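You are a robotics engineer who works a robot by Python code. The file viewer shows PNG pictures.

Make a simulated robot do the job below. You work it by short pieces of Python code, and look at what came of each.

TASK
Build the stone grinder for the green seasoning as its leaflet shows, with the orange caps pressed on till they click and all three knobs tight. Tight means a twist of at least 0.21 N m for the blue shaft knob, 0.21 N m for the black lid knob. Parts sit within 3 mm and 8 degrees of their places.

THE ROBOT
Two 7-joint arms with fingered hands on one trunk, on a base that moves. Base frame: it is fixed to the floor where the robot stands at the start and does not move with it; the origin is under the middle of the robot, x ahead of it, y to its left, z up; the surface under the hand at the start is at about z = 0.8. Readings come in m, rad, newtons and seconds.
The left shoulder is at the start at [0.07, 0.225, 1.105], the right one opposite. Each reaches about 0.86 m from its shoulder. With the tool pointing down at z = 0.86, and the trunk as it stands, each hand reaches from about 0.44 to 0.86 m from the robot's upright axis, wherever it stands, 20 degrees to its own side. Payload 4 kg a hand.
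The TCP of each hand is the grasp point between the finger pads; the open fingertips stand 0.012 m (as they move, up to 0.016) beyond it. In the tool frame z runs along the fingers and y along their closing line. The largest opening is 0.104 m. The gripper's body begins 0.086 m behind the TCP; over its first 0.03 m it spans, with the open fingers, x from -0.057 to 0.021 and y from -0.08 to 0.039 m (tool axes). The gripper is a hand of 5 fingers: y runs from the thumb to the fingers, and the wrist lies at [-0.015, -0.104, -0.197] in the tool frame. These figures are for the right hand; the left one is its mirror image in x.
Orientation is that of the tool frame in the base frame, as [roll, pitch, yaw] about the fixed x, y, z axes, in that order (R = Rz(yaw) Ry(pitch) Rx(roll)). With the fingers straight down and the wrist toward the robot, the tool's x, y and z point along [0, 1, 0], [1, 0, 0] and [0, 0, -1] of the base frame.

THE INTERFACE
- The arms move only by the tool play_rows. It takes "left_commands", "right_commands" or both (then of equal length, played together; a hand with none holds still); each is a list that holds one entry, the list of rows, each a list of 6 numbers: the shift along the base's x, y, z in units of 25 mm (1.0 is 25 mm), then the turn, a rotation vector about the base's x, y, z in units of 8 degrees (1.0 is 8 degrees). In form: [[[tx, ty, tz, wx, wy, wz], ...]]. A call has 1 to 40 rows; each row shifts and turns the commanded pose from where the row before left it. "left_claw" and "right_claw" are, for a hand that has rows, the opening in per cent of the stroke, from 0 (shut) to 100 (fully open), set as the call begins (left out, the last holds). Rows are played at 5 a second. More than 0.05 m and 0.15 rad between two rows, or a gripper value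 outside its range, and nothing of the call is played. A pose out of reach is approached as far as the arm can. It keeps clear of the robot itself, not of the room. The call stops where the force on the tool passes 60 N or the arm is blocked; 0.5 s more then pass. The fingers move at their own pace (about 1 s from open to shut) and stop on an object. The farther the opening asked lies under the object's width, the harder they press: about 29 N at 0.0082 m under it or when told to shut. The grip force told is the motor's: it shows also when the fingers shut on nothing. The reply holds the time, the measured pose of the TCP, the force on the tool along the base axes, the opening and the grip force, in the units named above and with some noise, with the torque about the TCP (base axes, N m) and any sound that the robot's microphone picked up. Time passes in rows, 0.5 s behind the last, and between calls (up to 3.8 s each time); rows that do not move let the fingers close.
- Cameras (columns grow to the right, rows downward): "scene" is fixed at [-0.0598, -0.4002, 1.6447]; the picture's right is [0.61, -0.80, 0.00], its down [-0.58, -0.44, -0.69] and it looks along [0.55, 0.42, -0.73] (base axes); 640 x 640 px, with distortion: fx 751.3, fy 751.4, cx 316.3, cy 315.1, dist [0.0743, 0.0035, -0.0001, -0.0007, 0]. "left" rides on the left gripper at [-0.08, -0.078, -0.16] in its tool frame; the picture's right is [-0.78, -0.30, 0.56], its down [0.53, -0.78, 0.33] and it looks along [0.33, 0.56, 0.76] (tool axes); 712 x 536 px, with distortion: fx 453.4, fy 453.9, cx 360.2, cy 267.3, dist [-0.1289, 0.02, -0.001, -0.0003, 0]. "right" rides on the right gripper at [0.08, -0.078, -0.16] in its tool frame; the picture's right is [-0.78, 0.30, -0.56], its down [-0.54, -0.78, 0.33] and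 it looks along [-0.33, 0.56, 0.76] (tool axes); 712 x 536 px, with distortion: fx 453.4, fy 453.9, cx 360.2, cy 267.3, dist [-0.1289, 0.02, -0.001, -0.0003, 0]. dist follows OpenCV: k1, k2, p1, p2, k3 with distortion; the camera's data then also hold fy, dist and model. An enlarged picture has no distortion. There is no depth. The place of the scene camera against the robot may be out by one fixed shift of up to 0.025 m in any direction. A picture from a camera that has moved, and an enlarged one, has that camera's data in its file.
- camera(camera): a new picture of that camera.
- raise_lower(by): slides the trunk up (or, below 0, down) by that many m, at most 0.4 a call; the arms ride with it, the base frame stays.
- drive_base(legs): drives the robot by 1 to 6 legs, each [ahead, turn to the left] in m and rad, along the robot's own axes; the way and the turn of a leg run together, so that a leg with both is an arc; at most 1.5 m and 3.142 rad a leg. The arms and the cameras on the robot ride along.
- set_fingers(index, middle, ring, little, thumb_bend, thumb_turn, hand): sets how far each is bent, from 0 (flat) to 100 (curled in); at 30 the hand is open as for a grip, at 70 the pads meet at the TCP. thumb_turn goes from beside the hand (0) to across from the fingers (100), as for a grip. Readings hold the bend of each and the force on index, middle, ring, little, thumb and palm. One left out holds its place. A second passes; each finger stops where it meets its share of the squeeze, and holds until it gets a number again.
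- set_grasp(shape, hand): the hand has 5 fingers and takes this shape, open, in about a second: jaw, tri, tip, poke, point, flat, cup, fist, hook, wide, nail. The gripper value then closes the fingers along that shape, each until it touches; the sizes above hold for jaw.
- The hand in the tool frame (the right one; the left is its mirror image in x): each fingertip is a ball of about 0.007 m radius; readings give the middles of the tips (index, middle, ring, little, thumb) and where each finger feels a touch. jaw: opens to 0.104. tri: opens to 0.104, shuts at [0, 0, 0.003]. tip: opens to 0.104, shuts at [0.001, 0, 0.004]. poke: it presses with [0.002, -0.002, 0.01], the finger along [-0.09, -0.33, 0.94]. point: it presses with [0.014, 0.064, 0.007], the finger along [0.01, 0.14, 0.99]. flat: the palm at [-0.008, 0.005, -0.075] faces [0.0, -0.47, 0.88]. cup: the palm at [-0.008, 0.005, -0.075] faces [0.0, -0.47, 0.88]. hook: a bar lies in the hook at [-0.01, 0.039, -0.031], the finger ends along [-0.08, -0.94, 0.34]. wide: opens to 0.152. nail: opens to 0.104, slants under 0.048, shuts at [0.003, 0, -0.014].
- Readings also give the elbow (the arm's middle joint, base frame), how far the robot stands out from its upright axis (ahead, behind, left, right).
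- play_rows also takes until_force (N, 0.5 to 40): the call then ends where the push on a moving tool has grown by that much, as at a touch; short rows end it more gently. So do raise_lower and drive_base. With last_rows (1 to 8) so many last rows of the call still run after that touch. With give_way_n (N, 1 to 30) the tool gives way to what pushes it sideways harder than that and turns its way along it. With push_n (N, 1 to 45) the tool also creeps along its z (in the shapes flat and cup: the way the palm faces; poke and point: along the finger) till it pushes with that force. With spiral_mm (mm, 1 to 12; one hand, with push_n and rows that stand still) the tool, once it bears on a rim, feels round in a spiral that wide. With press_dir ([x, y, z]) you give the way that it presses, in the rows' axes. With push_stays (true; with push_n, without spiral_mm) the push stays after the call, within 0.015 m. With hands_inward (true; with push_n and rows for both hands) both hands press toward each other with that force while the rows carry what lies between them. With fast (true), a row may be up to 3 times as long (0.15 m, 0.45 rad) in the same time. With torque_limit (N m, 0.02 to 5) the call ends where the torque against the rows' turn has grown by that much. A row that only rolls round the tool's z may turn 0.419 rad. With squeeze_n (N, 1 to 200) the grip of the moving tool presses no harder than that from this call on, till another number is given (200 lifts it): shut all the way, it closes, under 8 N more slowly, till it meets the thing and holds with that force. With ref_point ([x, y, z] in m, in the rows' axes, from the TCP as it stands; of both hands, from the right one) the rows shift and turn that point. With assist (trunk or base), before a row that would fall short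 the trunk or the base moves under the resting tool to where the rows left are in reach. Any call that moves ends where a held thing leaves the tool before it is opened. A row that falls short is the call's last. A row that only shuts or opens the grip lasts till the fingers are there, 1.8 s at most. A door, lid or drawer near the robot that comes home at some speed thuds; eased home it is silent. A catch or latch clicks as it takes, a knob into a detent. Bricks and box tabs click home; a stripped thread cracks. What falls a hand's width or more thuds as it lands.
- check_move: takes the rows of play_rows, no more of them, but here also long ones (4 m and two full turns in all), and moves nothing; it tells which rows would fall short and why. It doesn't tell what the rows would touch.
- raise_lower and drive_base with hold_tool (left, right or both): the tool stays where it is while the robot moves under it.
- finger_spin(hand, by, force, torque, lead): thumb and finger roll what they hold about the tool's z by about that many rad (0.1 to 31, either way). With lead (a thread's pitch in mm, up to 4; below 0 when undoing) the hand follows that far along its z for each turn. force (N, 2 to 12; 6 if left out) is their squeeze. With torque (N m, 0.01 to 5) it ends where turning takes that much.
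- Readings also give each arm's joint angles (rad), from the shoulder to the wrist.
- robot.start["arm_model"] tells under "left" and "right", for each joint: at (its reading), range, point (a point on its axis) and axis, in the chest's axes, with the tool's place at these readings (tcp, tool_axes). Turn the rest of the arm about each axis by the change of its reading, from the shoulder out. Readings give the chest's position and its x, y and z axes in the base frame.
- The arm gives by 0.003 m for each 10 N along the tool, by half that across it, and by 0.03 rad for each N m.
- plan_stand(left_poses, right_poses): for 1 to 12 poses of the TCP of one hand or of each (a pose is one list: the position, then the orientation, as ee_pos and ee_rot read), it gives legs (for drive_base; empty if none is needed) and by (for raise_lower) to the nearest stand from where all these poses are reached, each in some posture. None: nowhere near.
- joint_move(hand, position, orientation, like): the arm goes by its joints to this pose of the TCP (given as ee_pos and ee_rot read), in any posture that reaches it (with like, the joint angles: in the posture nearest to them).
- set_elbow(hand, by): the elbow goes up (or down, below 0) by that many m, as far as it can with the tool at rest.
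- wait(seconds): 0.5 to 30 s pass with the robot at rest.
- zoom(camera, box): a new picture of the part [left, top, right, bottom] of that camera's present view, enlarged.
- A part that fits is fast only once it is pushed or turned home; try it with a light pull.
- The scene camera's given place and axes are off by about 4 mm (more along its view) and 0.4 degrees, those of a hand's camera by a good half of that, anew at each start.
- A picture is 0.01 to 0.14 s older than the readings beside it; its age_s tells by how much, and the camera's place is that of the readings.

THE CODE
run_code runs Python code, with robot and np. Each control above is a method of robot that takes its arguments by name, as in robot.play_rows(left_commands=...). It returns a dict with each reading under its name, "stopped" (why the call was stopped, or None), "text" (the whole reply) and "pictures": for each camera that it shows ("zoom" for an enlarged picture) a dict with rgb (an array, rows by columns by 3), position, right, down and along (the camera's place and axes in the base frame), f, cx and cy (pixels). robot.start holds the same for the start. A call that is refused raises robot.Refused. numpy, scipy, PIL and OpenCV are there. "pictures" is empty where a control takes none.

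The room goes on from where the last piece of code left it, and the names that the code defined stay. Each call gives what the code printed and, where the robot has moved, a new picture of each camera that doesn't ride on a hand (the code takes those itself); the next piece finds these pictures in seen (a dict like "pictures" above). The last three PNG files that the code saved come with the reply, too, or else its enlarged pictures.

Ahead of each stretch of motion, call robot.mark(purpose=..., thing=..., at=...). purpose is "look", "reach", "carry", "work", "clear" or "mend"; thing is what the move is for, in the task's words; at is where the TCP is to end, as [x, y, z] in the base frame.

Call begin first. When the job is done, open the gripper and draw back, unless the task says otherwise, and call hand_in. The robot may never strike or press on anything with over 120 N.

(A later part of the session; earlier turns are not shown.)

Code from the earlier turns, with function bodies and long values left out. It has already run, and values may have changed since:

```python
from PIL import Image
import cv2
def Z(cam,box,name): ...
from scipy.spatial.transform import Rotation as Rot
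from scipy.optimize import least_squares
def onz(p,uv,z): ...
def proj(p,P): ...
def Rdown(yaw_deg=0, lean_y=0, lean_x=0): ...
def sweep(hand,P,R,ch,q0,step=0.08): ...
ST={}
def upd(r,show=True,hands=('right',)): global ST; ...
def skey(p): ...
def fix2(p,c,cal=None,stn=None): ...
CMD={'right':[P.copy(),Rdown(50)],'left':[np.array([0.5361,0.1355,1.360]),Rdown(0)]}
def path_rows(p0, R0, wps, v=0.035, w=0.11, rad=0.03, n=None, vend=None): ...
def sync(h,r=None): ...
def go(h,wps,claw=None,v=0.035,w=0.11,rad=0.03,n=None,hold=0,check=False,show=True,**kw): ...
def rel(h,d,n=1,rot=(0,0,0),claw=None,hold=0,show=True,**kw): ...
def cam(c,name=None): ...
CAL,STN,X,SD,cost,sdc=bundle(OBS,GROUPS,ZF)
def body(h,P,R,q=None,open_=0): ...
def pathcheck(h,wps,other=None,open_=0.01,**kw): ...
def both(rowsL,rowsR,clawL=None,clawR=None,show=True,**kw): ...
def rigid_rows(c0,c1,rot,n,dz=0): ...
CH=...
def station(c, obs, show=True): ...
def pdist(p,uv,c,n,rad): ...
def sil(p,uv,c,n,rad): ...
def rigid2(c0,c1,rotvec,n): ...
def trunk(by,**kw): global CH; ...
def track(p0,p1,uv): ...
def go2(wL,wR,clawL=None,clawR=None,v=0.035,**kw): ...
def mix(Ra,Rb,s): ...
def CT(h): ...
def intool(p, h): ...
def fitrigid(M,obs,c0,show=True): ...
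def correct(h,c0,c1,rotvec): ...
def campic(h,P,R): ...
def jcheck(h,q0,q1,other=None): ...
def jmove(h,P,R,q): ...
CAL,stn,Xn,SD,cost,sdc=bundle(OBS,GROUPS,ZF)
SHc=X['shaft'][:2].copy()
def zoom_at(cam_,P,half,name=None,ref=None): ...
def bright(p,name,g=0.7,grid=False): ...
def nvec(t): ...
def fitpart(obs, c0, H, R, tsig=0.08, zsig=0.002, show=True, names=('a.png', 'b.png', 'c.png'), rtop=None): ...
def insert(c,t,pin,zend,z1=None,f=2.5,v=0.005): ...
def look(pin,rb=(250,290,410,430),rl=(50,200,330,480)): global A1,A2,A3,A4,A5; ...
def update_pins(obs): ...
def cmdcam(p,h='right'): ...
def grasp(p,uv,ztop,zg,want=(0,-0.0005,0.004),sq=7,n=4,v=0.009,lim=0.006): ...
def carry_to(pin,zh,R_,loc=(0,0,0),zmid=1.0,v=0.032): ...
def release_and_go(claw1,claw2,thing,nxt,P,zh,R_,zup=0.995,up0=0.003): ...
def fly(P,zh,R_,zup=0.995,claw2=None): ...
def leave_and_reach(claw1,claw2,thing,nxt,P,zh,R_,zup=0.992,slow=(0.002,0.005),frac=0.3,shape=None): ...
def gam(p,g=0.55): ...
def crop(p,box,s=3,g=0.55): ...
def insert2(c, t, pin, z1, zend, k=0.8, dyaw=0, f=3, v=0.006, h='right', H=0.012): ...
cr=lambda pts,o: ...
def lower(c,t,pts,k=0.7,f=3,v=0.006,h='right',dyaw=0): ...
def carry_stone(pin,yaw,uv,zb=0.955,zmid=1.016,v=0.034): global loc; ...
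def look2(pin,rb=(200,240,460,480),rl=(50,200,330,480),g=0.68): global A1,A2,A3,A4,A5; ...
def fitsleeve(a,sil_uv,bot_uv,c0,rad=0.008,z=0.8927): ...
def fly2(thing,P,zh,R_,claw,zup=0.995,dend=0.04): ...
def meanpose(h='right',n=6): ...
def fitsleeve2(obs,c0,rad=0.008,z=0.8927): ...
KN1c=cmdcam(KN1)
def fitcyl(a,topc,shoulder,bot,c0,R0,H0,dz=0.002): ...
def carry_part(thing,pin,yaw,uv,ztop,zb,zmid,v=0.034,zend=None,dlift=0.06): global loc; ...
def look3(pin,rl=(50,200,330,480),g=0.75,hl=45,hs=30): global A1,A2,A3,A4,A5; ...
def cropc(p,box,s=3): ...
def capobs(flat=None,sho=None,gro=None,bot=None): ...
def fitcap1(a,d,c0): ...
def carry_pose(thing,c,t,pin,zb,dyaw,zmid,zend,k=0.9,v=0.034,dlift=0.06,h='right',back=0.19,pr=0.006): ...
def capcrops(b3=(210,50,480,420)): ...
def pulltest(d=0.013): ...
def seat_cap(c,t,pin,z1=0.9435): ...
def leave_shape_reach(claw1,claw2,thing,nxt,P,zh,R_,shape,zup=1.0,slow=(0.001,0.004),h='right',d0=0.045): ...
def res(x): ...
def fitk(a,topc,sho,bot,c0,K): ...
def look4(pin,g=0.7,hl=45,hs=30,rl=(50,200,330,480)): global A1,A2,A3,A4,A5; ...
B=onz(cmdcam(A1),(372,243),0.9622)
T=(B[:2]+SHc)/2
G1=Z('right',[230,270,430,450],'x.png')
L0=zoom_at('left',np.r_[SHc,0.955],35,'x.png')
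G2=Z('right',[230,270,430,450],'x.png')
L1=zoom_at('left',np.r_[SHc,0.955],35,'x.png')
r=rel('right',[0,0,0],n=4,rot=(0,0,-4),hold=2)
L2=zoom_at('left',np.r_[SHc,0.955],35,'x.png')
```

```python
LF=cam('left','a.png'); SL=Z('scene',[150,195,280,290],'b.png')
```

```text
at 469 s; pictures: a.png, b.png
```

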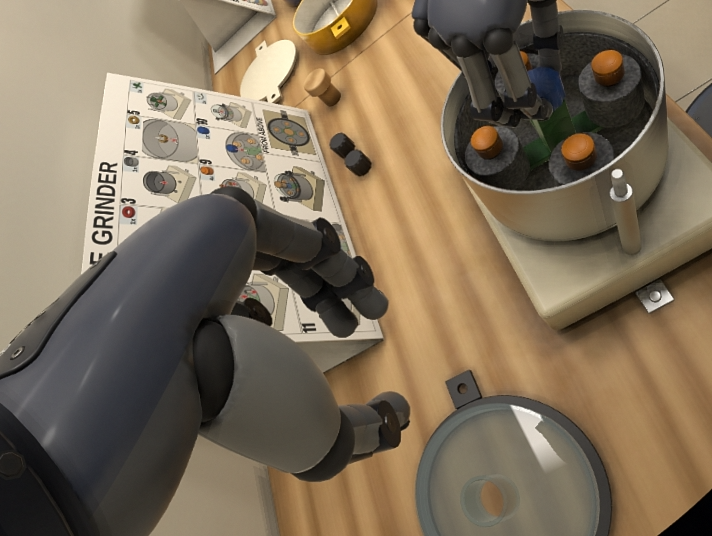

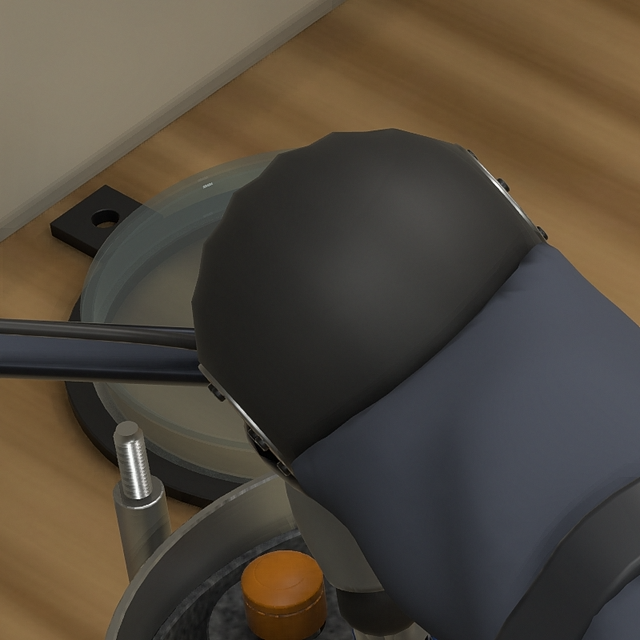

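```python
sync('right'); print(CMD['left'],CH,ST['left_joint angles'])
for yaw in (-30,-15,0,15):
    R_=Rdown(yaw)
    w=[(np.r_[0.59,0.31,1.0],mix(CMD['left'][1],R_,0.8)),(np.r_[0.606,0.327,0.93],R_),(np.r_[0.606,0.327,0.855],R_)]
    pc=pathcheck('left',w,open_=0.03); print(yaw,pc)
    w2=w+[(np.r_[0.606,0.327,0.95],R_),(np.r_[0.58,0.30,1.045],R_),(np.r_[SHc,1.045],R_),(np.r_[SHc,1.0],R_)]
    print('   ',pathcheck('left',w2,open_=0.03,v=0.05))
    for P in ([0.606,0.327,0.855],[0.416,0.097,1.0]):
        sw=sweep('left',P,R_,CH,pc[1]); ok=[s for s in sw if s[2][1]<0.37]
        if ok:
            b=max(ok,key=lambda s:s[1]); print('      best',P,b[0].round(2),round(b[1],2),b[2].round(3))
```

```text
[array([0.555, 0.268, 1.07 ]), array([[ 0.9994,  0.0349,  0.    ],
       [ 0.0349, -0.9994,  0.    ],
       [ 0.    ,  0.    , -1.    ]])] [-0.06    0.      1.3173] [0.979, 0.422, -0.25, 1.018, 1.155, -1.866, -1.33]
-30 ({'wall': 0.025, 'pL': 0.103, 'pR': 0.282, 'sh': 0.191, 'margin': 0.15, 'err': -0.0003}, array([ 0.68,  0.35, -0.11,  0.83,  0.8 , -1.04, -0.82]), array([0.219, 0.337, 1.087]), 14)
    ({'wall': 0.025, 'pL': 0.066, 'pR': 0.113, 'sh': 0.042, 'margin': 0.15, 'err': -0.0005}, array([ 0.3 ,  0.25, -0.39,  2.11,  0.39, -1.61,  0.07]), array([0.122, 0.3  , 1.016]), 24)
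      best [0.606, 0.327, 0.855] [ 0.71  0.47 -0.41  0.83  1.03 -0.93 -0.72] 0.8 [0.218 0.368 1.104]
      best [0.416, 0.097, 1.0] [ 0.32  0.3  -0.43  2.11  0.42 -1.59  0.12] 0.4 [0.128 0.316 1.022]
-15 ({'wall': 0.031, 'pL': 0.092, 'pR': 0.259, 'sh': 0.171, 'margin': 0.15, 'err': -0.0002}, array([ 0.59,  0.33, -0.1 ,  0.98,  0.59, -0.98, -0.44]), array([0.201, 0.33 , 1.069]), 17)
    ({'wall': 0.031, 'pL': 0.067, 'pR': 0.106, 'sh': 0.042, 'margin': 0.15, 'err': -0.0005}, array([ 0.28,  0.2 , -0.44,  2.14,  0.16, -1.67,  0.29]), array([0.117, 0.281, 1.01 ]), 26)
      best [0.606, 0.327, 0.855] [ 0.63  0.48 -0.41  0.98  0.79 -0.88 -0.29] 0.88 [0.201 0.369 1.089]
      best [0.416, 0.097, 1.0] [ 0.37  0.35 -0.57  2.14  0.27 -1.63  0.48] 0.37 [0.139 0.329 1.031]
0 ({'wall': 0.034, 'pL': 0.096, 'pR': 0.243, 'sh': 0.161, 'margin': 0.15, 'err': -0.0002}, array([ 0.55,  0.29, -0.1 ,  1.07,  0.34, -0.97, -0.07]), array([0.192, 0.319, 1.058]), 19)
    ({'wall': 0.034, 'pL': 0.071, 'pR': 0.097, 'sh': 0.042, 'margin': 0.15, 'err': -0.0005}, array([ 0.27,  0.13, -0.49,  2.13, -0.07, -1.75,  0.49]), array([0.115, 0.258, 1.006]), 28)
      best [0.606, 0.327, 0.855] [ 0.59  0.46 -0.41  1.07  0.51 -0.9   0.13] 0.86 [0.193 0.363 1.079]
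      best [0.416, 0.097, 1.0] [ 0.58  0.49 -0.87  2.14  0.25 -1.7   0.98] 0.31 [0.183 0.367 1.074]
15 ({'wall': 0.034, 'pL': 0.089, 'pR': 0.238, 'sh': 0.163, 'margin': 0.15, 'err': -0.0002}, array([ 0.54,  0.25, -0.11,  1.11,  0.09, -1.01,  0.29]), array([0.191, 0.304, 1.052]), 21)
    ({'wall': 0.034, 'pL': 0.075, 'pR': 0.088, 'sh': 0.042, 'margin': 0.06, 'err': -0.0004}, array([ 0.28,  0.05, -0.53,  2.1 , -0.28, -1.84,  0.67]), array([0.117, 0.232, 1.005]), 31)
      best [0.606, 0.327, 0.855] [ 0.62  0.48 -0.55  1.11  0.33 -0.95  0.59] 0.88 [0.197 0.367 1.085]
      best [0.416, 0.097, 1.0] [ 1.64  0.49 -2.06  2.1   0.77 -1.41  2.08] 0.41 [0.309 0.366 1.328]
at 469 s; pictures: none, as the robot has not moved
```

```python
h='right';p0,R0=CMD[h]; k1=X['k1']; Rk1=Rdown(18); tgt=np.r_[k1[:2],0.855]; u=(tgt-p0)*[1,1,0];u/=np.linalg.norm(u)
mid=np.r_[(p0+0.03*u)[:2],1.004]; wA=[(np.r_[p0[:2],0.995],None),(mid,mix(R0,Rk1,0.2))]
wR=[(np.r_[(tgt-0.07*u)[:2],0.985],Rk1),(np.r_[tgt[:2]-0.005*u[:2],0.90],Rk1),(tgt,Rk1)]
RL=Rdown(-15); wL=[(np.r_[0.59,0.31,1.0],mix(CMD['left'][1],RL,0.8)),(np.r_[0.6058,0.327,0.93],RL),(np.r_[0.6058,0.327,0.892],RL)]
print(pathcheck('right',wA+wR,open_=0.05)); print(pathcheck('left',wL,open_=0.05))
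def leafclear(h,P,R,open_):
    C,rr=body(h,P,R,None,open_); n=np.array([-1,0,0.6]);n/=np.linalg.norm(n); return ((C-[0.663,0,0.8])@n-rr).min()
for k in('k1','k2'):
    print(k,[(y,round(leafclear('right',np.r_[X[k][:2],0.819],Rdown(y),0.022),3)) for y in (-20,0,18,35,60,90)])
```

```text
({'wall': 0.321, 'pL': 0.095, 'pR': 0.02, 'sh': 0.045, 'margin': 0.61, 'err': -0.0003}, array([ 0.89,  0.3 , -1.12,  0.98,  0.68, -0.77,  0.4 ]), array([ 0.264, -0.306,  1.123]), 14)
({'wall': 0.031, 'pL': 0.113, 'pR': 0.268, 'sh': 0.187, 'margin': 0.15, 'err': -0.0002}, array([ 0.6 ,  0.35, -0.1 ,  1.1 ,  0.58, -1.08, -0.39]), array([0.2  , 0.337, 1.072]), 16)
k1 [(-20, np.float64(0.048)), (0, np.float64(0.048)), (18, np.float64(0.038)), (35, np.float64(0.031)), (60, np.float64(0.028)), (90, np.float64(0.036))]
k2 [(-20, np.float64(0.037)), (0, np.float64(0.038)), (18, np.float64(0.027)), (35, np.float64(0.02)), (60, np.float64(0.017)), (90, np.float64(0.025))]
at 469 s; pictures: none, as the robot has not moved
```

```python
a=KN1c
for uv in [(290,0),(500,188),(700,365)]: print('leaflet foot',onz(a,uv,0.8))
for uv in [(310,0),(520,188),(712,358)]: print('leaflet face edge z=.802',onz(a,uv,0.802))
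def fitknob(a,top,sho,bot,c0):
    def res(x):
        c=np.r_[x[:2],0.8]; return np.r_[pdist(a,top,c+[0,0,x[3]],(0,0),x[5]),pdist(a,sho,c+[0,0,x[4]],(0,0),x[2]),pdist(a,bot,c,(0,0),x[2])]
    s=least_squares(res,[c0[0],c0[1],0.014,0.027,0.025,0.012],x_scale=0.001); print(s.x.round(5),s.fun.round(1)); return s.x
x1=fitknob(a,[(128,78),(150,50),(190,43),(260,70),(305,110),(318,150),(295,180),(250,186),(190,166),(145,125)],[(108,97),(114,62),(150,42),(140,160),(190,191),(250,208),(298,205),(331,180),(334,148)],[(100,218),(122,262),(178,302),(230,316),(280,313),(305,292)],X['k1'])
x2=fitknob(a,[(482,290),(497,265),(540,256),(600,280),(630,320),(637,350),(615,381),(580,386),(530,365),(495,330)],[(470,275),(497,255),(470,312),(525,388),(572,405),(620,403),(645,378),(647,345)],[(433,402),(450,445),(490,478),(535,491),(578,488)],X['k2'])
print(X['k1'],X['k2'])
```

```text
leaflet foot [ 0.6723 -0.0762  0.8   ]
leaflet foot [ 0.6714 -0.1192  0.8   ]
leaflet foot [ 0.6709 -0.1636  0.8   ]
leaflet face edge z=.802 [ 0.6735 -0.0788  0.802 ]
leaflet face edge z=.802 [ 0.6728 -0.1219  0.802 ]
leaflet face edge z=.802 [ 0.6724 -0.1646  0.802 ]
[ 0.62   -0.1013  0.0145  0.0253  0.0234  0.012 ] [ 0.1  0.6  1.7 -1.6 -0.7 -0.2 -0.3  0.6  1.  -1.4 -1.9  0.4  0.2  3.5  0.8 -1.2 -1.5 -0.1  0.7 -1.2 -0.1 -0.3 -0.8  1.6  0.5]
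[ 0.6321 -0.1507  0.0143  0.0258  0.0238  0.012 ] [ 1.6  0.4 -0.   1.5 -1.6 -1.3 -0.6  0.7 -0.5 -0.3  0.8  0.3 -4.   1.7  0.3  1.3  0.1  0.2 -1.1  0.9  0.6 -1.5  0.7]
[ 0.6184 -0.1032  0.8276] [ 0.6307 -0.1519  0.8276]
at 469 s; pictures: none, as the robot has not moved
```

```python
X['k1']=np.array([0.619,-0.1025,0.8255]);X['k2']=np.array([0.6313,-0.1513,0.8255]); KB=dict(R=0.0143,H=0.0255,zs=0.0236,rf=0.012)
k1=X['k1'];Rk1=Rdown(12); tgt=np.r_[k1[:2],0.855]
wR=[(np.r_[(tgt-0.07*u)[:2],0.985],Rk1),(np.r_[tgt[:2]-0.005*u[:2],0.90],Rk1),(tgt,Rk1)]
robot.mark(purpose='clear',thing='blue knob',at=mid.round(3).tolist())
rows0=[[0,0,0,0,0,0],[0,0,0.003/0.025,0,0,0]]
rows,p,R1=path_rows(p0+[0,0,0.003],R0,wA,0.03,0.11,0.02)
r=upd(robot.play_rows(right_commands=[rows0+rows],right_claw=44.),True,('right',)); assert not r['stopped']; CMD['right']=[p,R1]
LB=zoom_at('left',np.r_[SHc,0.955],35,'c.png')
robot.mark(purpose='reach',thing='glass lid and black knob',at=[0.606,0.327,0.855])
upd(robot.set_grasp(shape='tip',hand='right'),False,('right',))
r=go2(wL,wR,clawL=56,clawR=44)
HL=cam('left','a.png'); H1=Z('right',[230,270,430,450],'x.png'); Image.fromarray(gam(H1,0.5)).save('b.png')
```

```text
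t 472.1 stopped: None
 right pos [0.4367, 0.0769, 1.0027] rot [-3.14, -0.01, 2.137] F [-0.2, -0.3, 0.1] T [0.0, 0.01, -0.01] w 0.0463 gf 0.1 ff [0.0, 0.0, 0.0, 0.1, 0.0, 0.0] q [ 0.91  0.23 -1.21  1.78  0.52 -1.36  0.76] elbow [0.2721, -0.285, 1.1273]
 {"right joints allow a turn about the tool's z of": [1.047, -2.618]}
t 477.3 stopped: None
 left pos [0.605, 0.3267, 0.8911] rot [-3.139, 0.0, 1.309] F [-0.7, -0.7, -0.3] T [-0.02, 0.0, 0.01] w 0.0564 gf 0.0 ff [0.0, 0.0, 0.1, 0.0, 0.0, 0.0] q [ 0.59  0.36 -0.11  1.09  0.59 -1.07 -0.38] elbow [0.1995, 0.3396, 1.0762]
 right pos [0.6206, -0.1027, 0.8541] rot [-3.136, 0.001, 1.771] F [0.4, 0.0, -0.5] T [-0.02, 0.0, 0.02] w 0.0455 gf 0.2 ff [0.1, 0.0, 0.0, 0.1, 0.1, 0.1] q [ 0.88  0.27 -1.1   0.97  0.56 -0.81  0.56] elbow [0.2627, -0.2965, 1.1223]
 {"left joints allow a turn about the tool's z of": [0.698, -1.92], "right joints allow a turn about the tool's z of": [1.222, -0.873]}
at 477 s; pictures: scene, a.png, x.png, b.png
```

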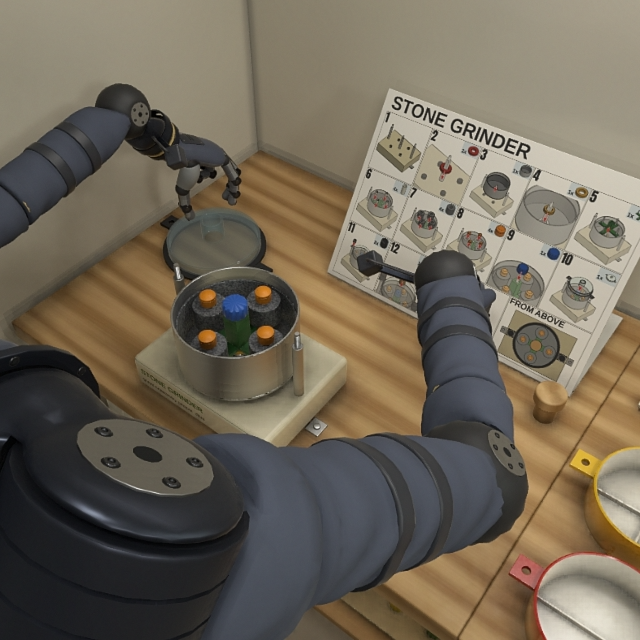

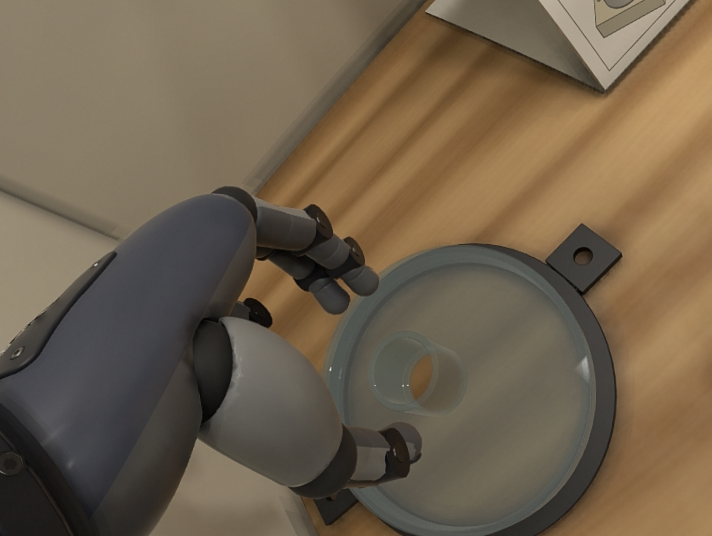

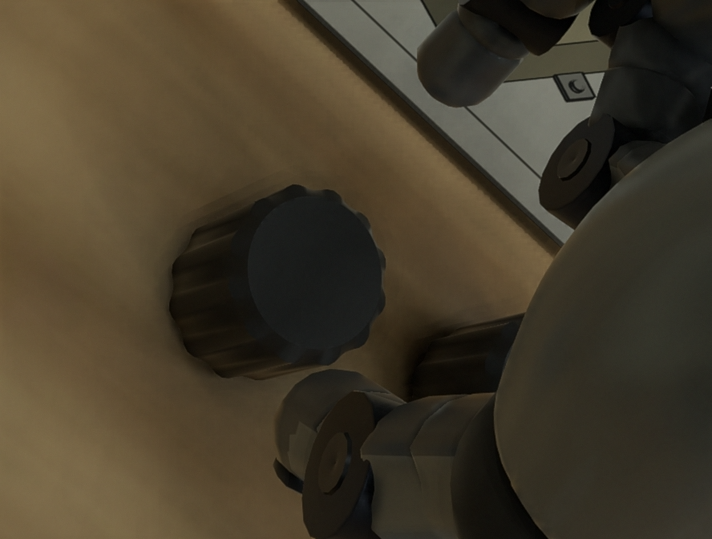

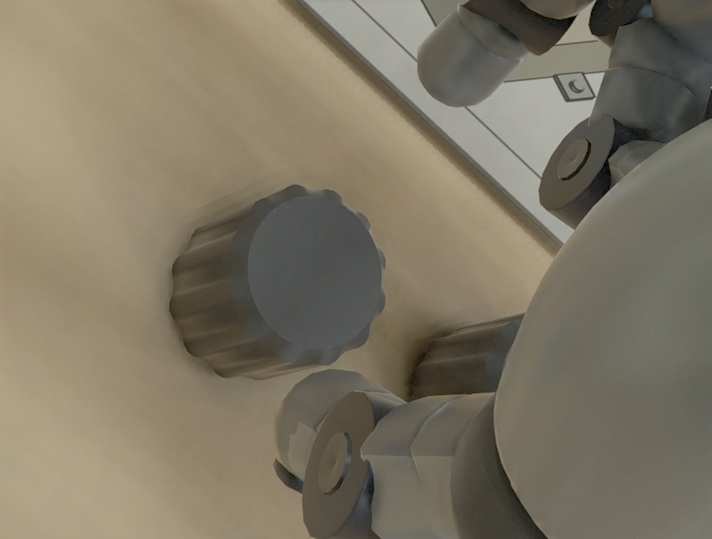

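```python
LC1=Z('left',[330,310,490,430],'x.png'); LC2=Z('left',[300,210,640,536],'x.png'); SL=Z('scene',[155,195,285,290],'x.png')
def enh(p,g=0.8,k=2.0):
    a=np.asarray(p['rgb']).astype(float); gq=a.mean(2); bl=cv2.GaussianBlur(gq,(0,0),6); kk=np.clip(1+k*(gq-bl)/(bl+10),0.3,2)
    return Image.fromarray(np.clip((a/255)**g*255*kk[...,None],0,255).astype(np.uint8))
enh(LC1).save('a.png');enh(LC2,0.7,1).save('b.png');enh(SL,0.7,1.5).save('c.png')
```

```text
at 477 s; pictures: a.png, b.png, c.png
```

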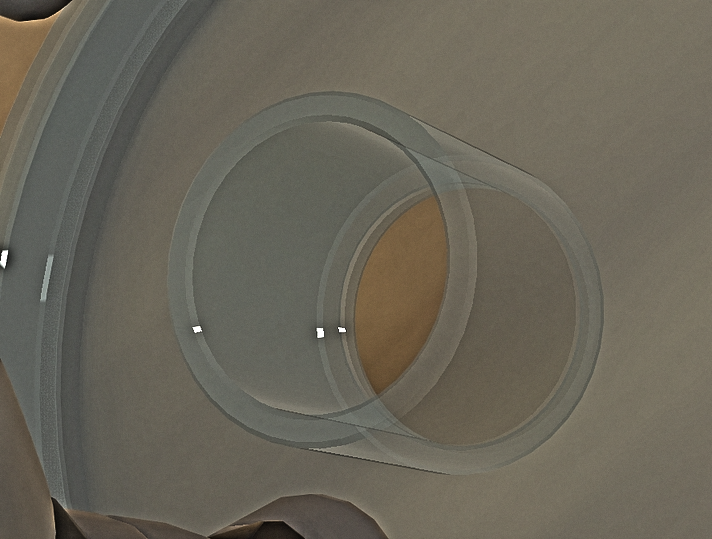

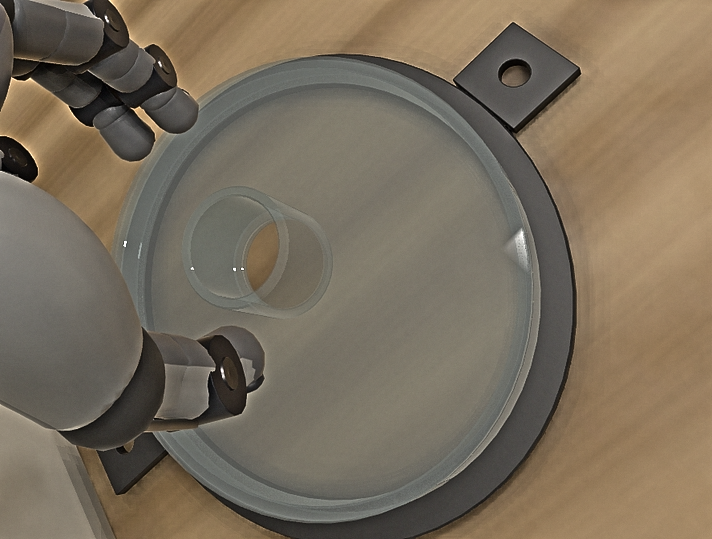

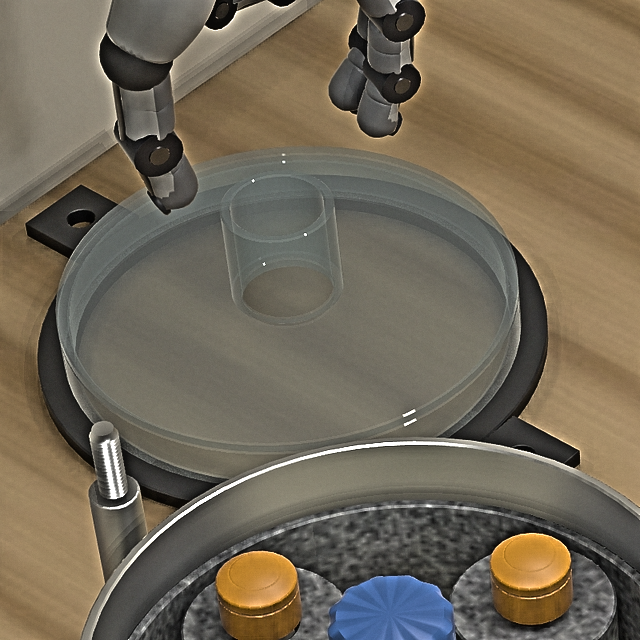

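```python
def lidpts(c,yaw,t,L):
    Rm=Rot.from_rotvec([t[0],t[1],0]).as_matrix()@Rot.from_rotvec([0,0,yaw]).as_matrix(); f=lambda v:c+Rm@np.array(v); ze=L['ze']
    return {'hN':f((0,-L['e'],ze)),'hF':f((0,L['e'],ze)),'cN+':f((L['w'],-L['eo'],ze)),'cN-':f((-L['w'],-L['eo'],ze)),'cF+':f((L['w'],L['eo'],ze)),'cF-':f((-L['w'],L['eo'],ze))}
LID=dict(ze=0.0077,e=0.102,eo=0.114,w=0.012,zt=0.063,zb=0.028,ro=0.0185,ri=0.0155,rr=0.089,rh=0.005)
names=list(LID)
def lidres(a,c,yaw,t,L,o):
    n=nvec(t);P=lidpts(c,yaw,t,L);r=[]
    for k,v in o.items():
        if k in P: r.append(proj(a,P[k])[0]-v)
        elif k=='to': r.append(pdist(a,v,c+n*L['zt'],t,L['ro']))
        elif k=='ti': r.append(pdist(a,v,c+n*L['zt'],t,L['ri']))
        elif k=='bo': r.append(pdist(a,v,c+n*L['zb'],t,L['ro']))
        elif k=='ring': r.append(pdist(a,v,c+n*L['ze'],t,L['rr']))
        elif k=='holeN': r.append(pdist(a,v,P['hN'],t,L['rh']))
        elif k=='holeF': r.append(pdist(a,v,P['hF'],t,L['rh']))
        elif k=='lm': r.append((proj(a,np.array([X[j] for j in v]))-np.array(list(v.values()),float)).ravel())
    return r
obsL=[(LC1,'L',{'to':[(168,280),(215,145),(330,92),(440,140),(477,250),(430,390),(300,446),(195,380)],'ti':[(191,280),(235,160),(330,121),(420,165),(448,255),(405,370),(300,417)],'bo':[(603,310),(560,200),(560,425),(455,474),(318,310),(345,225)]}),
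 (LC2,'L',{'hN':(515,73),'holeN':[(499,72),(515,58),(532,74),(514,87)],'cN+':(513,22),'cN-':(579,70),'cF-':(116,492),'ring':[(571,300),(545,185),(540,435),(420,68)]}),
 (SL,'S',{'to':[(220,210),(280,172),(335,205),(275,243)],'bo':[(232,295),(290,325),(343,290)],'hF':(81,217),'cF+':(80,185),'cF-':(26,223),'cN+':(578,450),'ring':[(38,355),(547,310)],'lm':{'postL':(102,428)}})]
ss=np.array([.001]*3+[.002]*3)
def res(x,parts=False):
    L=dict(zip(names,x[3:13])); st={skey(LC1):x[13:19]}; r=[]
    for p,cn,o in obsL: r+=lidres(fix2(p,cn,CAL,st),np.r_[x[:2],0.8],x[2],(0,0),L,o)
    if parts: return r
    return np.r_[np.concatenate(r)/1.2,x[13:19]/ss,(L['ze']-0.0077)/0.0005]
s=least_squares(res,np.r_[0.606,0.327,0,list(LID.values()),np.zeros(6)],x_scale=0.001,loss='soft_l1'); x=s.x
LID=dict(zip(names,x[3:13])); print(x[:2],np.degrees(x[2]),{k:round(v,4) for k,v in LID.items()},x[13:].round(4)); print([e.round(0).tolist() for e in res(x,True)])
STN[skey(LC1)]=x[13:19]; lidc=x[:2].copy(); lidyaw=x[2]
print('chute via cmdcam',onz(cmdcam(LC1,'left'),(322,269),0.8+LID['zt']),CMD['left'][0])
```

```text
[0.6062 0.3271] -0.2674684066339646 {'ze': np.float64(0.0075), 'e': np.float64(0.1025), 'eo': np.float64(0.1155), 'w': np.float64(0.0137), 'zt': np.float64(0.0626), 'zb': np.float64(0.0275), 'ro': np.float64(0.0189), 'ri': np.float64(0.0158), 'rr': np.float64(0.0868), 'rh': np.float64(0.0053)} [ 0.0006  0.0001 -0.0005 -0.0012 -0.     -0.0017]
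[[-1.0, 3.0, -1.0, 4.0, 1.0, 1.0, -0.0, 0.0], [-0.0, 1.0, -2.0, 1.0, -1.0, -2.0, 2.0], [-0.0, -1.0, -1.0, 0.0, -0.0, -1.0], [0.0, -1.0], [-0.0, 0.0, -0.0, 0.0], [-1.0, 1.0], [-0.0, -1.0], [-1.0, 1.0], [-3.0, -0.0, 1.0, 1.0], [-0.0, -1.0, 1.0, -0.0], [-0.0, 1.0, -0.0], [-0.0, 1.0], [2.0, -1.0], [1.0, -0.0], [0.0, 1.0], [-0.0, 1.0], [0.0, 1.0]]
chute via cmdcam [0.605  0.3278 0.8626] [0.6058 0.327  0.892 ]
at 477 s; pictures: none, as the robot has not moved
```

```python
for h in('left','right'): CMD[h][0]=(CMD[h][0]+np.array(ST[h+'_ee_pos'],float))/2
BR=onz(cmdcam(H1),(315,269),0.8255); BL=(onz(cmdcam(LC1,'left'),(322,269),0.8626)[:2]+lidc)/2; print(BR,BL)
TR=BR[:2]-(CMD['right'][1]@np.array([0.0003,-0.0005,0]))[:2]; TL=BL-(CMD['left'][1]@np.array([0,0,0]))[:2]
print(TR-CMD['right'][0][:2],TL-CMD['left'][0][:2])
r=go2([(np.r_[TL,0.88],None),(np.r_[TL,0.854],None)],[(np.r_[TR,0.843],None),(np.r_[TR,0.8225],None)],v=0.009,show=False)
r=both([[0.]*6]*5,[[0.]*6]*5,0,0,squeeze_n=15); print(r['left_fingertips'],r['right_fingertips'])
GL=Z('left',[300,210,640,536],'x.png'); G1=Z('right',[230,270,430,450],'x.png'); Image.fromarray(gam(G1,0.5)).save('b.png'); enh(GL,0.7,1).save('a.png'); SL2=Z('scene',[155,195,285,290],'c.png')
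```

```text
[ 0.618  -0.103   0.8255] [0.6053 0.3273]
[-0.0013 -0.0006] [-0.0001  0.0005]
t 481.5 stopped: None
 left pos [0.6059, 0.3274, 0.8542] rot [-3.139, 0.0, 1.309] F [-0.3, -0.2, -0.1] T [-0.01, -0.03, 0.0] w 0.0290 gf 15.2 ff [7.6, 7.2, 0.0, 0.0, 13.9, 0.1] q [ 0.6   0.34 -0.11  0.96  0.6  -0.96 -0.44] elbow [0.2036, 0.3302, 1.0747]
 right pos [0.6182, -0.1019, 0.8229] rot [-3.136, 0.001, 1.771] F [-0.1, -0.1, 0.8] T [-0.01, -0.02, 0.01] w 0.0231 gf 14.9 ff [13.8, 0.0, 0.0, 0.0, 14.0, 0.1] q [ 0.85  0.22 -1.1   0.85  0.55 -0.72  0.54] elbow [0.2622, -0.283, 1.1137]
 {'left_mean force': [0.03, -0.06, 0.13], 'left_touch': [[-0.0055, 0.0162, 0.0042], [0.0071, 0.0171, 0.0048], None, None, [-0.0002, -0.0192, 0.0028]], 'right_mean force': [-0.09, 0.16, 0.12], 'right_touch': [[0.0006, 0.0142, 0.0039], None, None, None, [-0.0006, -0.0137, 0.0028]], "left joints allow a turn about the tool's z of": [0.524, -1.745], "right joints allow a turn about the tool's z of": [1.047, -0.349]}
[[-0.0083, 0.0192, 0.0037], [0.0087, 0.0213, 0.0042], [0.0255, -0.0056, -0.0633], [0.0357, -0.0072, -0.0688], [0.0004, -0.0239, 0.0043]] [[0.0018, 0.0176, 0.0046], [-0.0096, -0.004, -0.0552], [-0.0251, -0.0058, -0.0629], [-0.036, -0.0062, -0.0677], [0.0001, -0.0185, 0.0031]]
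at 481 s; pictures: scene, b.png, a.png, c.png
```

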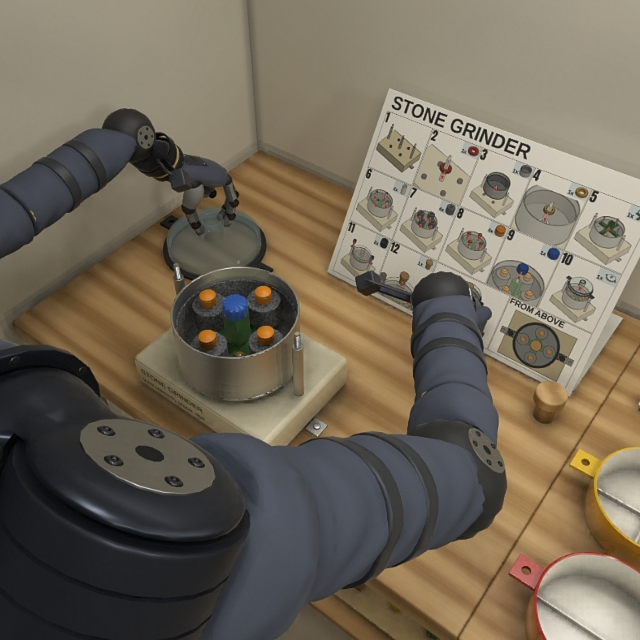

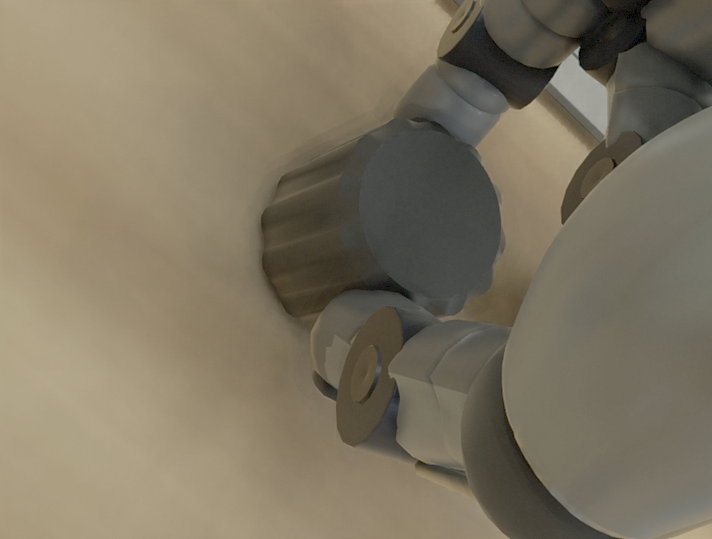

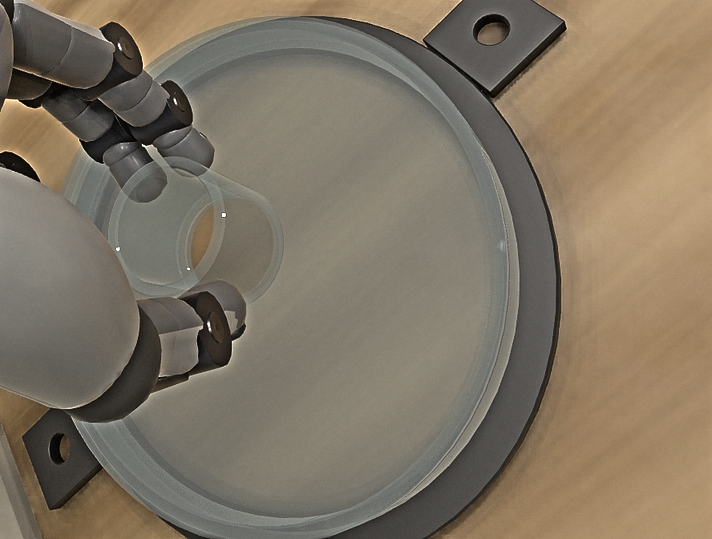

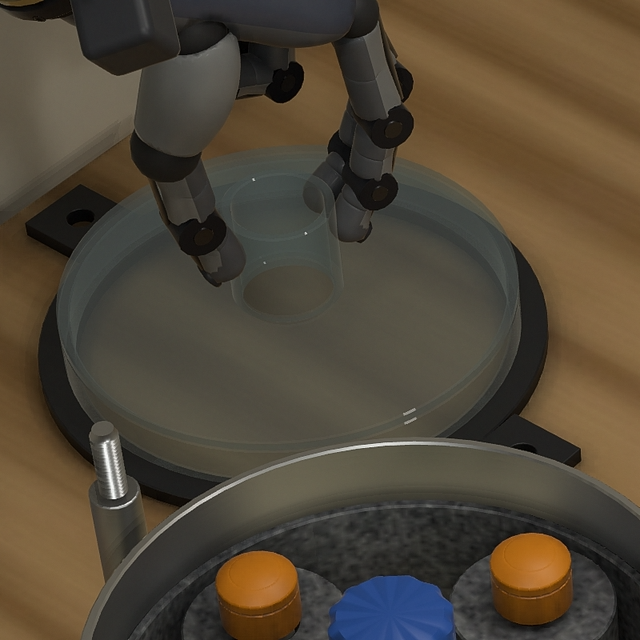

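```python
CMD['left'][0]=(CMD['left'][0]+np.array(ST['left_ee_pos'],float))/2
cL=np.r_[lidc,0.8]; pmid=(X['postL'][:2]+X['postR'][:2])/2; dyaw=np.arctan2(-(X['postL'][0]-X['postR'][0]),X['postL'][1]-X['postR'][1])-lidyaw; print(pmid,np.degrees(dyaw))
tgt,R_=correct('left',cL,np.r_[pmid,0.979],[0,0,dyaw]); p0=CMD['left'][0]
robot.mark(purpose='carry',thing='glass lid',at=(tgt-[0,0,0.031]).round(3).tolist())
w=[(np.r_[p0[:2],0.94],None),(np.r_[0.575,0.288,1.05],R_),(np.r_[tgt[:2]+[0.004,0.005],1.05],R_),(tgt,R_)]
pc=pathcheck('left',w,open_=0.02,v=0.027); print(pc); assert pc[0]['wall']>0.015 and pc[0]['margin']>0.1
rows,_,_=path_rows(*CMD['left'],w,0.027,0.11,0.04); P_=p0+np.cumsum(np.array(rows)[:,:3]*0.025,0)
print([(round(np.linalg.norm(q[:2]-X['postL'][:2])-0.094,3),round(q[2]-0.054-0.9715,3)) for q in P_])
r=go('left',w,v=0.027,rad=0.04,hold=2)
def looklid():
    global B1,B2,B3,B4,B5
    B1=Z('left',[300,190,660,536],'x.png'); B2=zoom_at('left',X['postR']+[0,0,0.005],45); B3=zoom_at('left',X['postL']+[0,0,0.005],45)
    B4=zoom_at('scene',X['postR']+[0,0,0.005],22); B5=zoom_at('scene',X['postL']+[0,0,0.005],22)
    enh(B1,0.65,0.7).save('a.png'); Image.fromarray(np.hstack([gam(B2,0.6),gam(B3,0.6)])).save('b.png'); Image.fromarray(np.hstack([gam(B4,0.6),gam(B5,0.6)])).save('c.png')
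looklid()
```

```text
[0.4164 0.0973] 0.2857258801492168
({'wall': 0.048, 'pL': 0.076, 'pR': 0.114, 'sh': 0.067, 'margin': 0.19, 'err': -0.0001}, array([ 0.36,  0.19, -0.44,  2.18,  0.19, -1.78,  0.31]), array([0.14 , 0.279, 1.018]), 20)
[(np.float64(0.135), np.float64(-0.163)), (np.float64(0.135), np.float64(-0.144)), (np.float64(0.134), np.float64(-0.117)), (np.float64(0.132), np.float64(-0.092)), (np.float64(0.126), np.float64(-0.067)), (np.float64(0.116), np.float64(-0.042)), (np.float64(0.106), np.float64(-0.018)), (np.float64(0.094), np.float64(0.004)), (np.float64(0.078), np.float64(0.018)), (np.float64(0.058), np.float64(0.024)), (np.float64(0.035), np.float64(0.024)), (np.float64(0.012), np.float64(0.024)), (np.float64(-0.007), np.float64(0.024)), (np.float64(-0.022), np.float64(0.024)), (np.float64(-0.029), np.float64(0.024)), (np.float64(-0.026), np.float64(0.024)), (np.float64(-0.014), np.float64(0.024)), (np.float64(0.001), np.float64(0.023)), (np.float64(0.006), np.float64(0.013)), (np.float64(0.008), np.float64(0.008))]
t 486.0 stopped: None
 left pos [0.416, 0.0967, 1.0331] rot [-3.139, 0.0, 1.309] F [0.1, -0.7, -2.1] T [-0.01, 0.0, 0.04] w 0.0281 gf 15.2 ff [7.5, 7.3, 0.0, 0.0, 13.7, 0.1] q [ 0.36  0.23 -0.46  2.17  0.22 -1.75  0.35] elbow [0.1431, 0.2929, 1.0209]
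 {'left_mean force': [0.19, -0.19, -1.64], 'left_touch': [[-0.0065, 0.016, 0.0035], [0.0063, 0.0166, 0.0038], None, None, [0.0003, -0.0181, 0.003]], "left joints allow a turn about the tool's z of": [4.014, -0.698]}
at 486 s; pictures: scene, a.png, b.png, c.png
```

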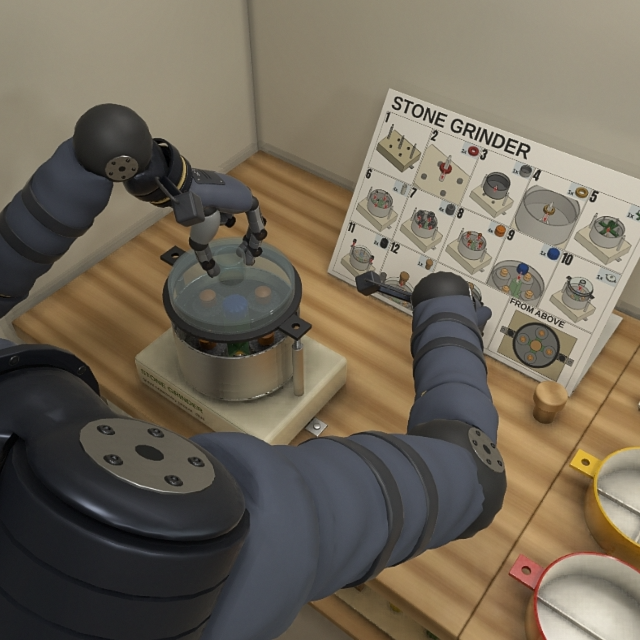

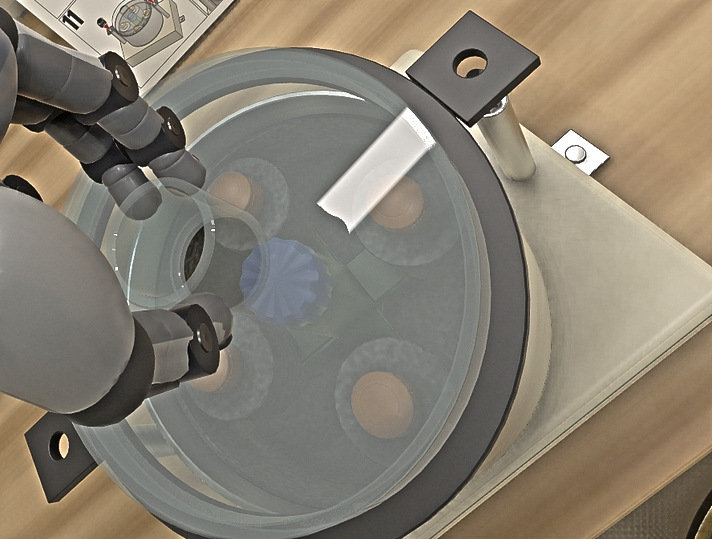

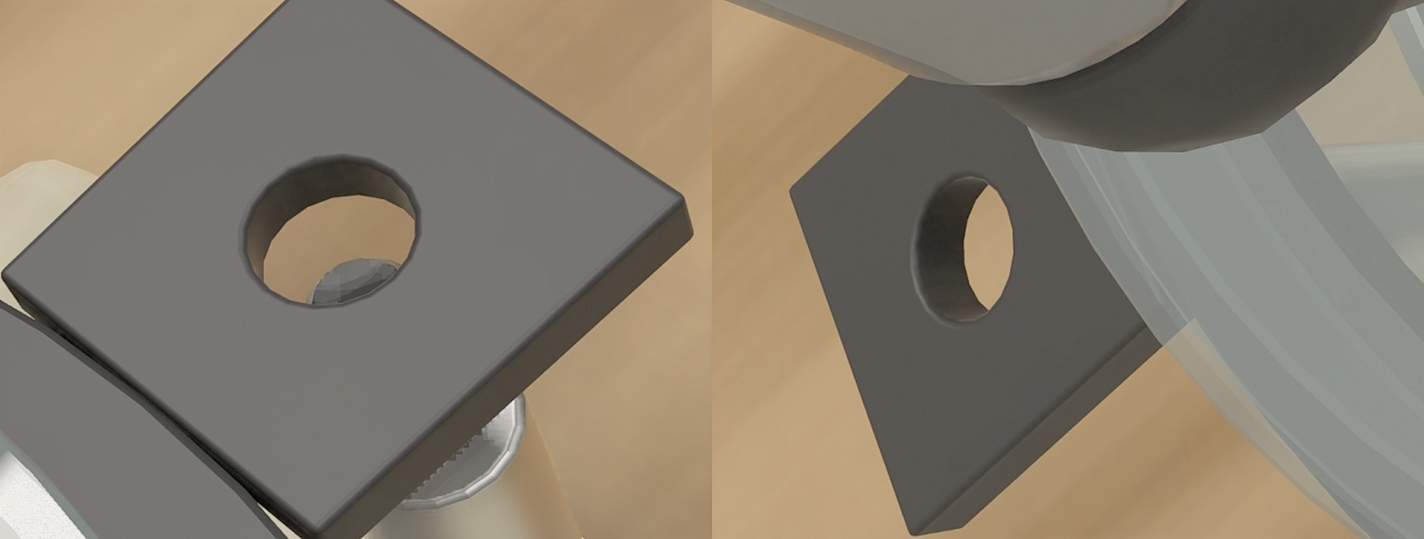

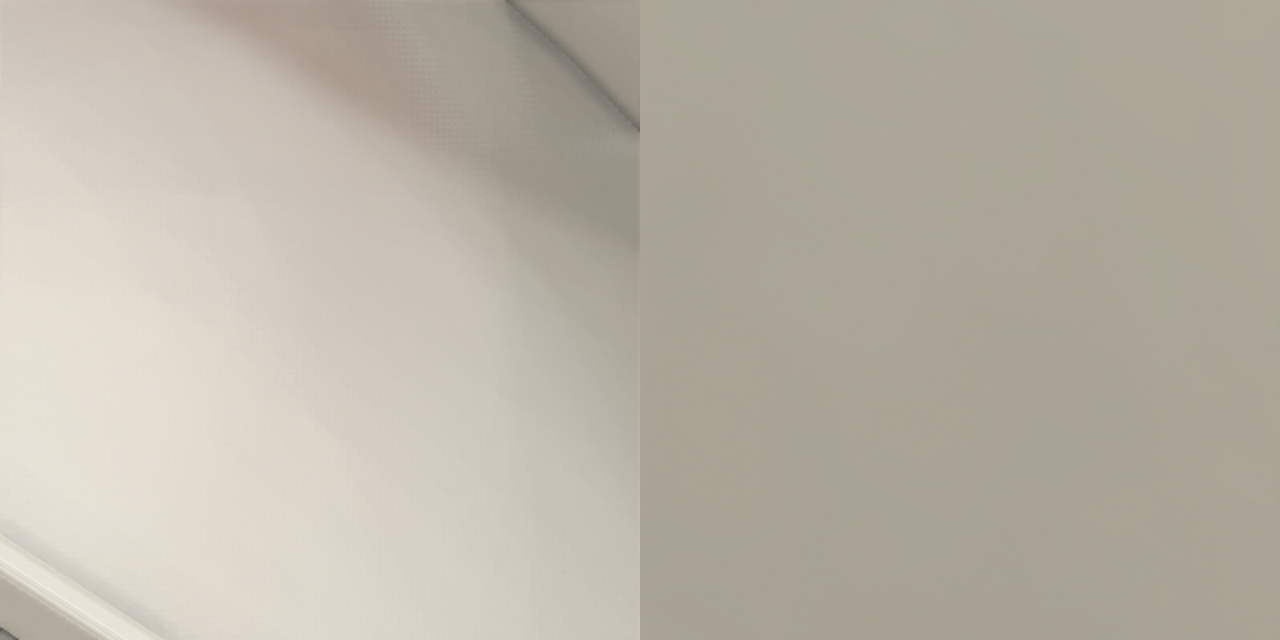

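```python
B4=Z('scene',[272,305,322,355],'x.png'); B5=Z('scene',[150,235,200,285],'x.png'); Image.fromarray(np.hstack([gam(B4,0.6),gam(B5,0.6)])).save('c.png')
```

```text
at 486 s; pictures: x.png, c.png
```

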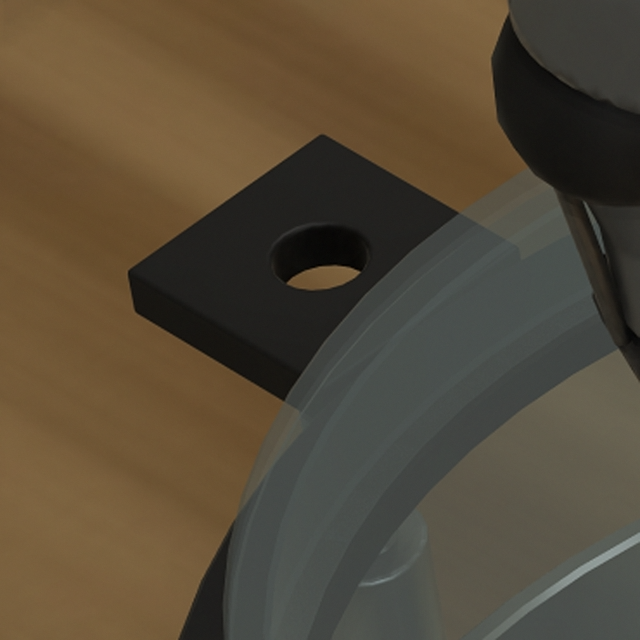

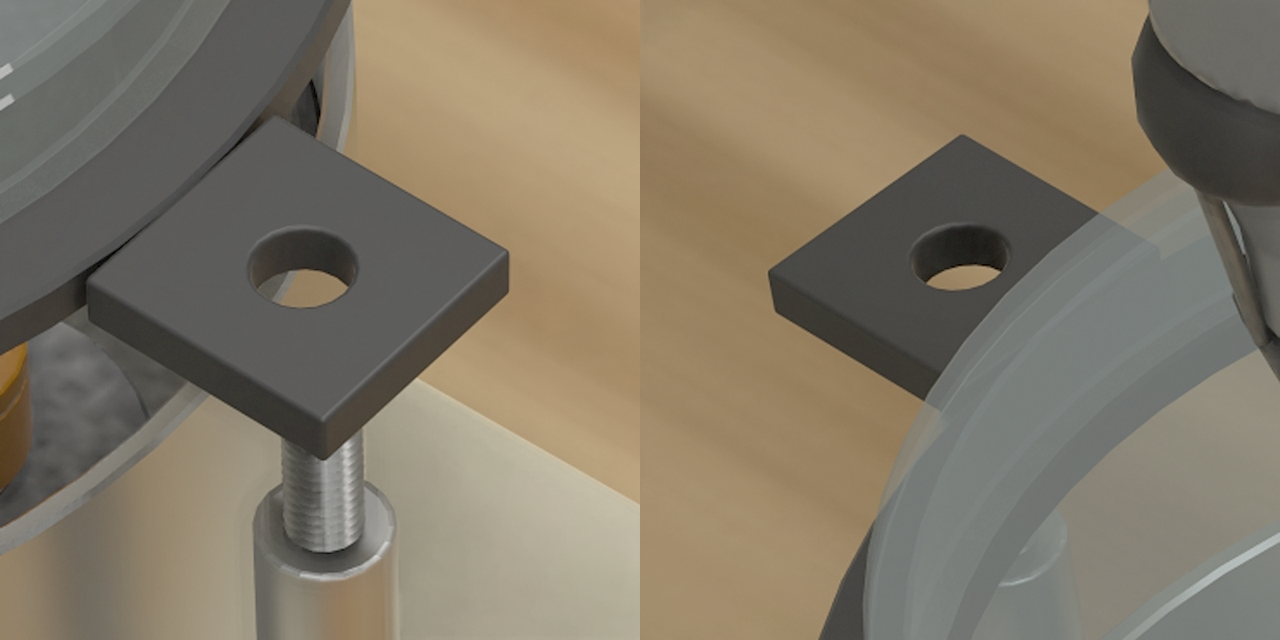

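```python
S0=cam('scene'); X['bluetop']=np.r_[SHc,0.9622]
def fitlid(obs,c0,extra=None):
    keys=sorted({skey(p) for p,c,_ in obs if c!='S'})
    def res(x,parts=False):
        st={k:x[6+6*i:12+6*i] for i,k in enumerate(keys)}; r=[]
        for p,cn,o in obs:
            a=fix2(p,cn,CAL,st); sc=min(1,1500/a['f'])
            r+=[e*sc for e in lidres(a,x[:3],x[3],x[4:6],LID,o)]
            if 'circ' in o:
                for (P,rad,uv) in o['circ']: r.append(pdist(a,uv,P,(0,0),rad)*sc)
            if 'cyl' in o:
                for (k,rad,uv) in o['cyl']: r.append(sil(a,uv,X[k],np.array([0,0,1.]),rad)*0.0003*a['f']/np.linalg.norm(X[k]-a['position'])*sc)
        if parts: return r
        return np.r_[np.concatenate(r)/0.8,(x[6:].reshape(-1,6)/ss).ravel()]
    s=least_squares(res,np.r_[c0,0,0,0,np.zeros(6*len(keys))],x_scale=0.001,loss='soft_l1'); x=s.x
    P=lidpts(x[:3],x[3],x[4:6],LID); print('centre',x[:3],'yaw',np.degrees(x[3]).round(2),'tilt',np.degrees(x[4:6]).round(2),'\n holes',P['hN'],P['hF'],'posts',X['postR'],X['postL'],x[6:].round(4))
    print([e.round(1).tolist() for e in res(x,True)])
    for i,k in enumerate(keys): STN[k]=x[6+6*i:12+6*i]
    return x[:3],x[3],x[4:6]
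obs=[(B1,'L',{'hN':(470,63),'cN+':(471,11),'cN-':(540,57),'cF+':(24,437),'cF-':(50,501),'ring':[(529,290),(505,170),(490,440)],'to':[(112,245),(170,178),(213,235)],'lm':{'tab':(576,152),'bluetop':(283,275)}}),
 (B2,'L',{'hN':(331,231),'cN-':(683,198),'circ':[(np.r_[X['postR'][:2],0.947],0.007,[(525,415),(500,478),(440,508)])]}),
 (B3,'L',{'hF':(251,249),'cF+':(79,190),'cF-':(199,531)}),
 (B4,'S',{'hN':(303,268),'cN+':(508,252),'cN-':(325,420),'cyl':[('postR',0.004,[(281,450),(285,530),(364,450),(365,530)])]}),
 (B5,'S',{'hF':(321,257),'cF+':(322,135),'cF-':(129,271)})]
c,yw,t=fitlid(obs,np.r_[SHc,0.979])
```

```text
centre [0.4163 0.098  0.9786] yaw -1.02 tilt [0.31 0.51] 
 holes [ 0.4146 -0.0045  0.9855] [0.4182 0.2004 0.9866] posts [ 0.4164 -0.0046  0.9714] [0.4163 0.1991 0.9715] [ 0.0004  0.0004  0.0004 -0.0009 -0.0001  0.0003]
[[1.1, -0.7], [-1.4, -0.1], [-1.6, 0.1], [0.6, -3.4], [-1.1, 1.1], [1.4, 9.1, -3.2], [-3.0, -1.1, -4.3], [-0.9, 0.5, -5.5, 3.4], [3.3, -2.3], [-0.5, 0.7], [-0.9, 0.4, -0.3], [-0.8, 0.7], [0.5, -1.3], [1.5, 0.1], [0.0, 0.6], [-0.7, -0.0], [-1.1, 0.2], [-0.2, -0.3, 0.0, -0.2], [-0.9, -0.5], [0.0, -0.3], [-0.1, -0.1]]
at 486 s; pictures: none, as the robot has not moved
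```

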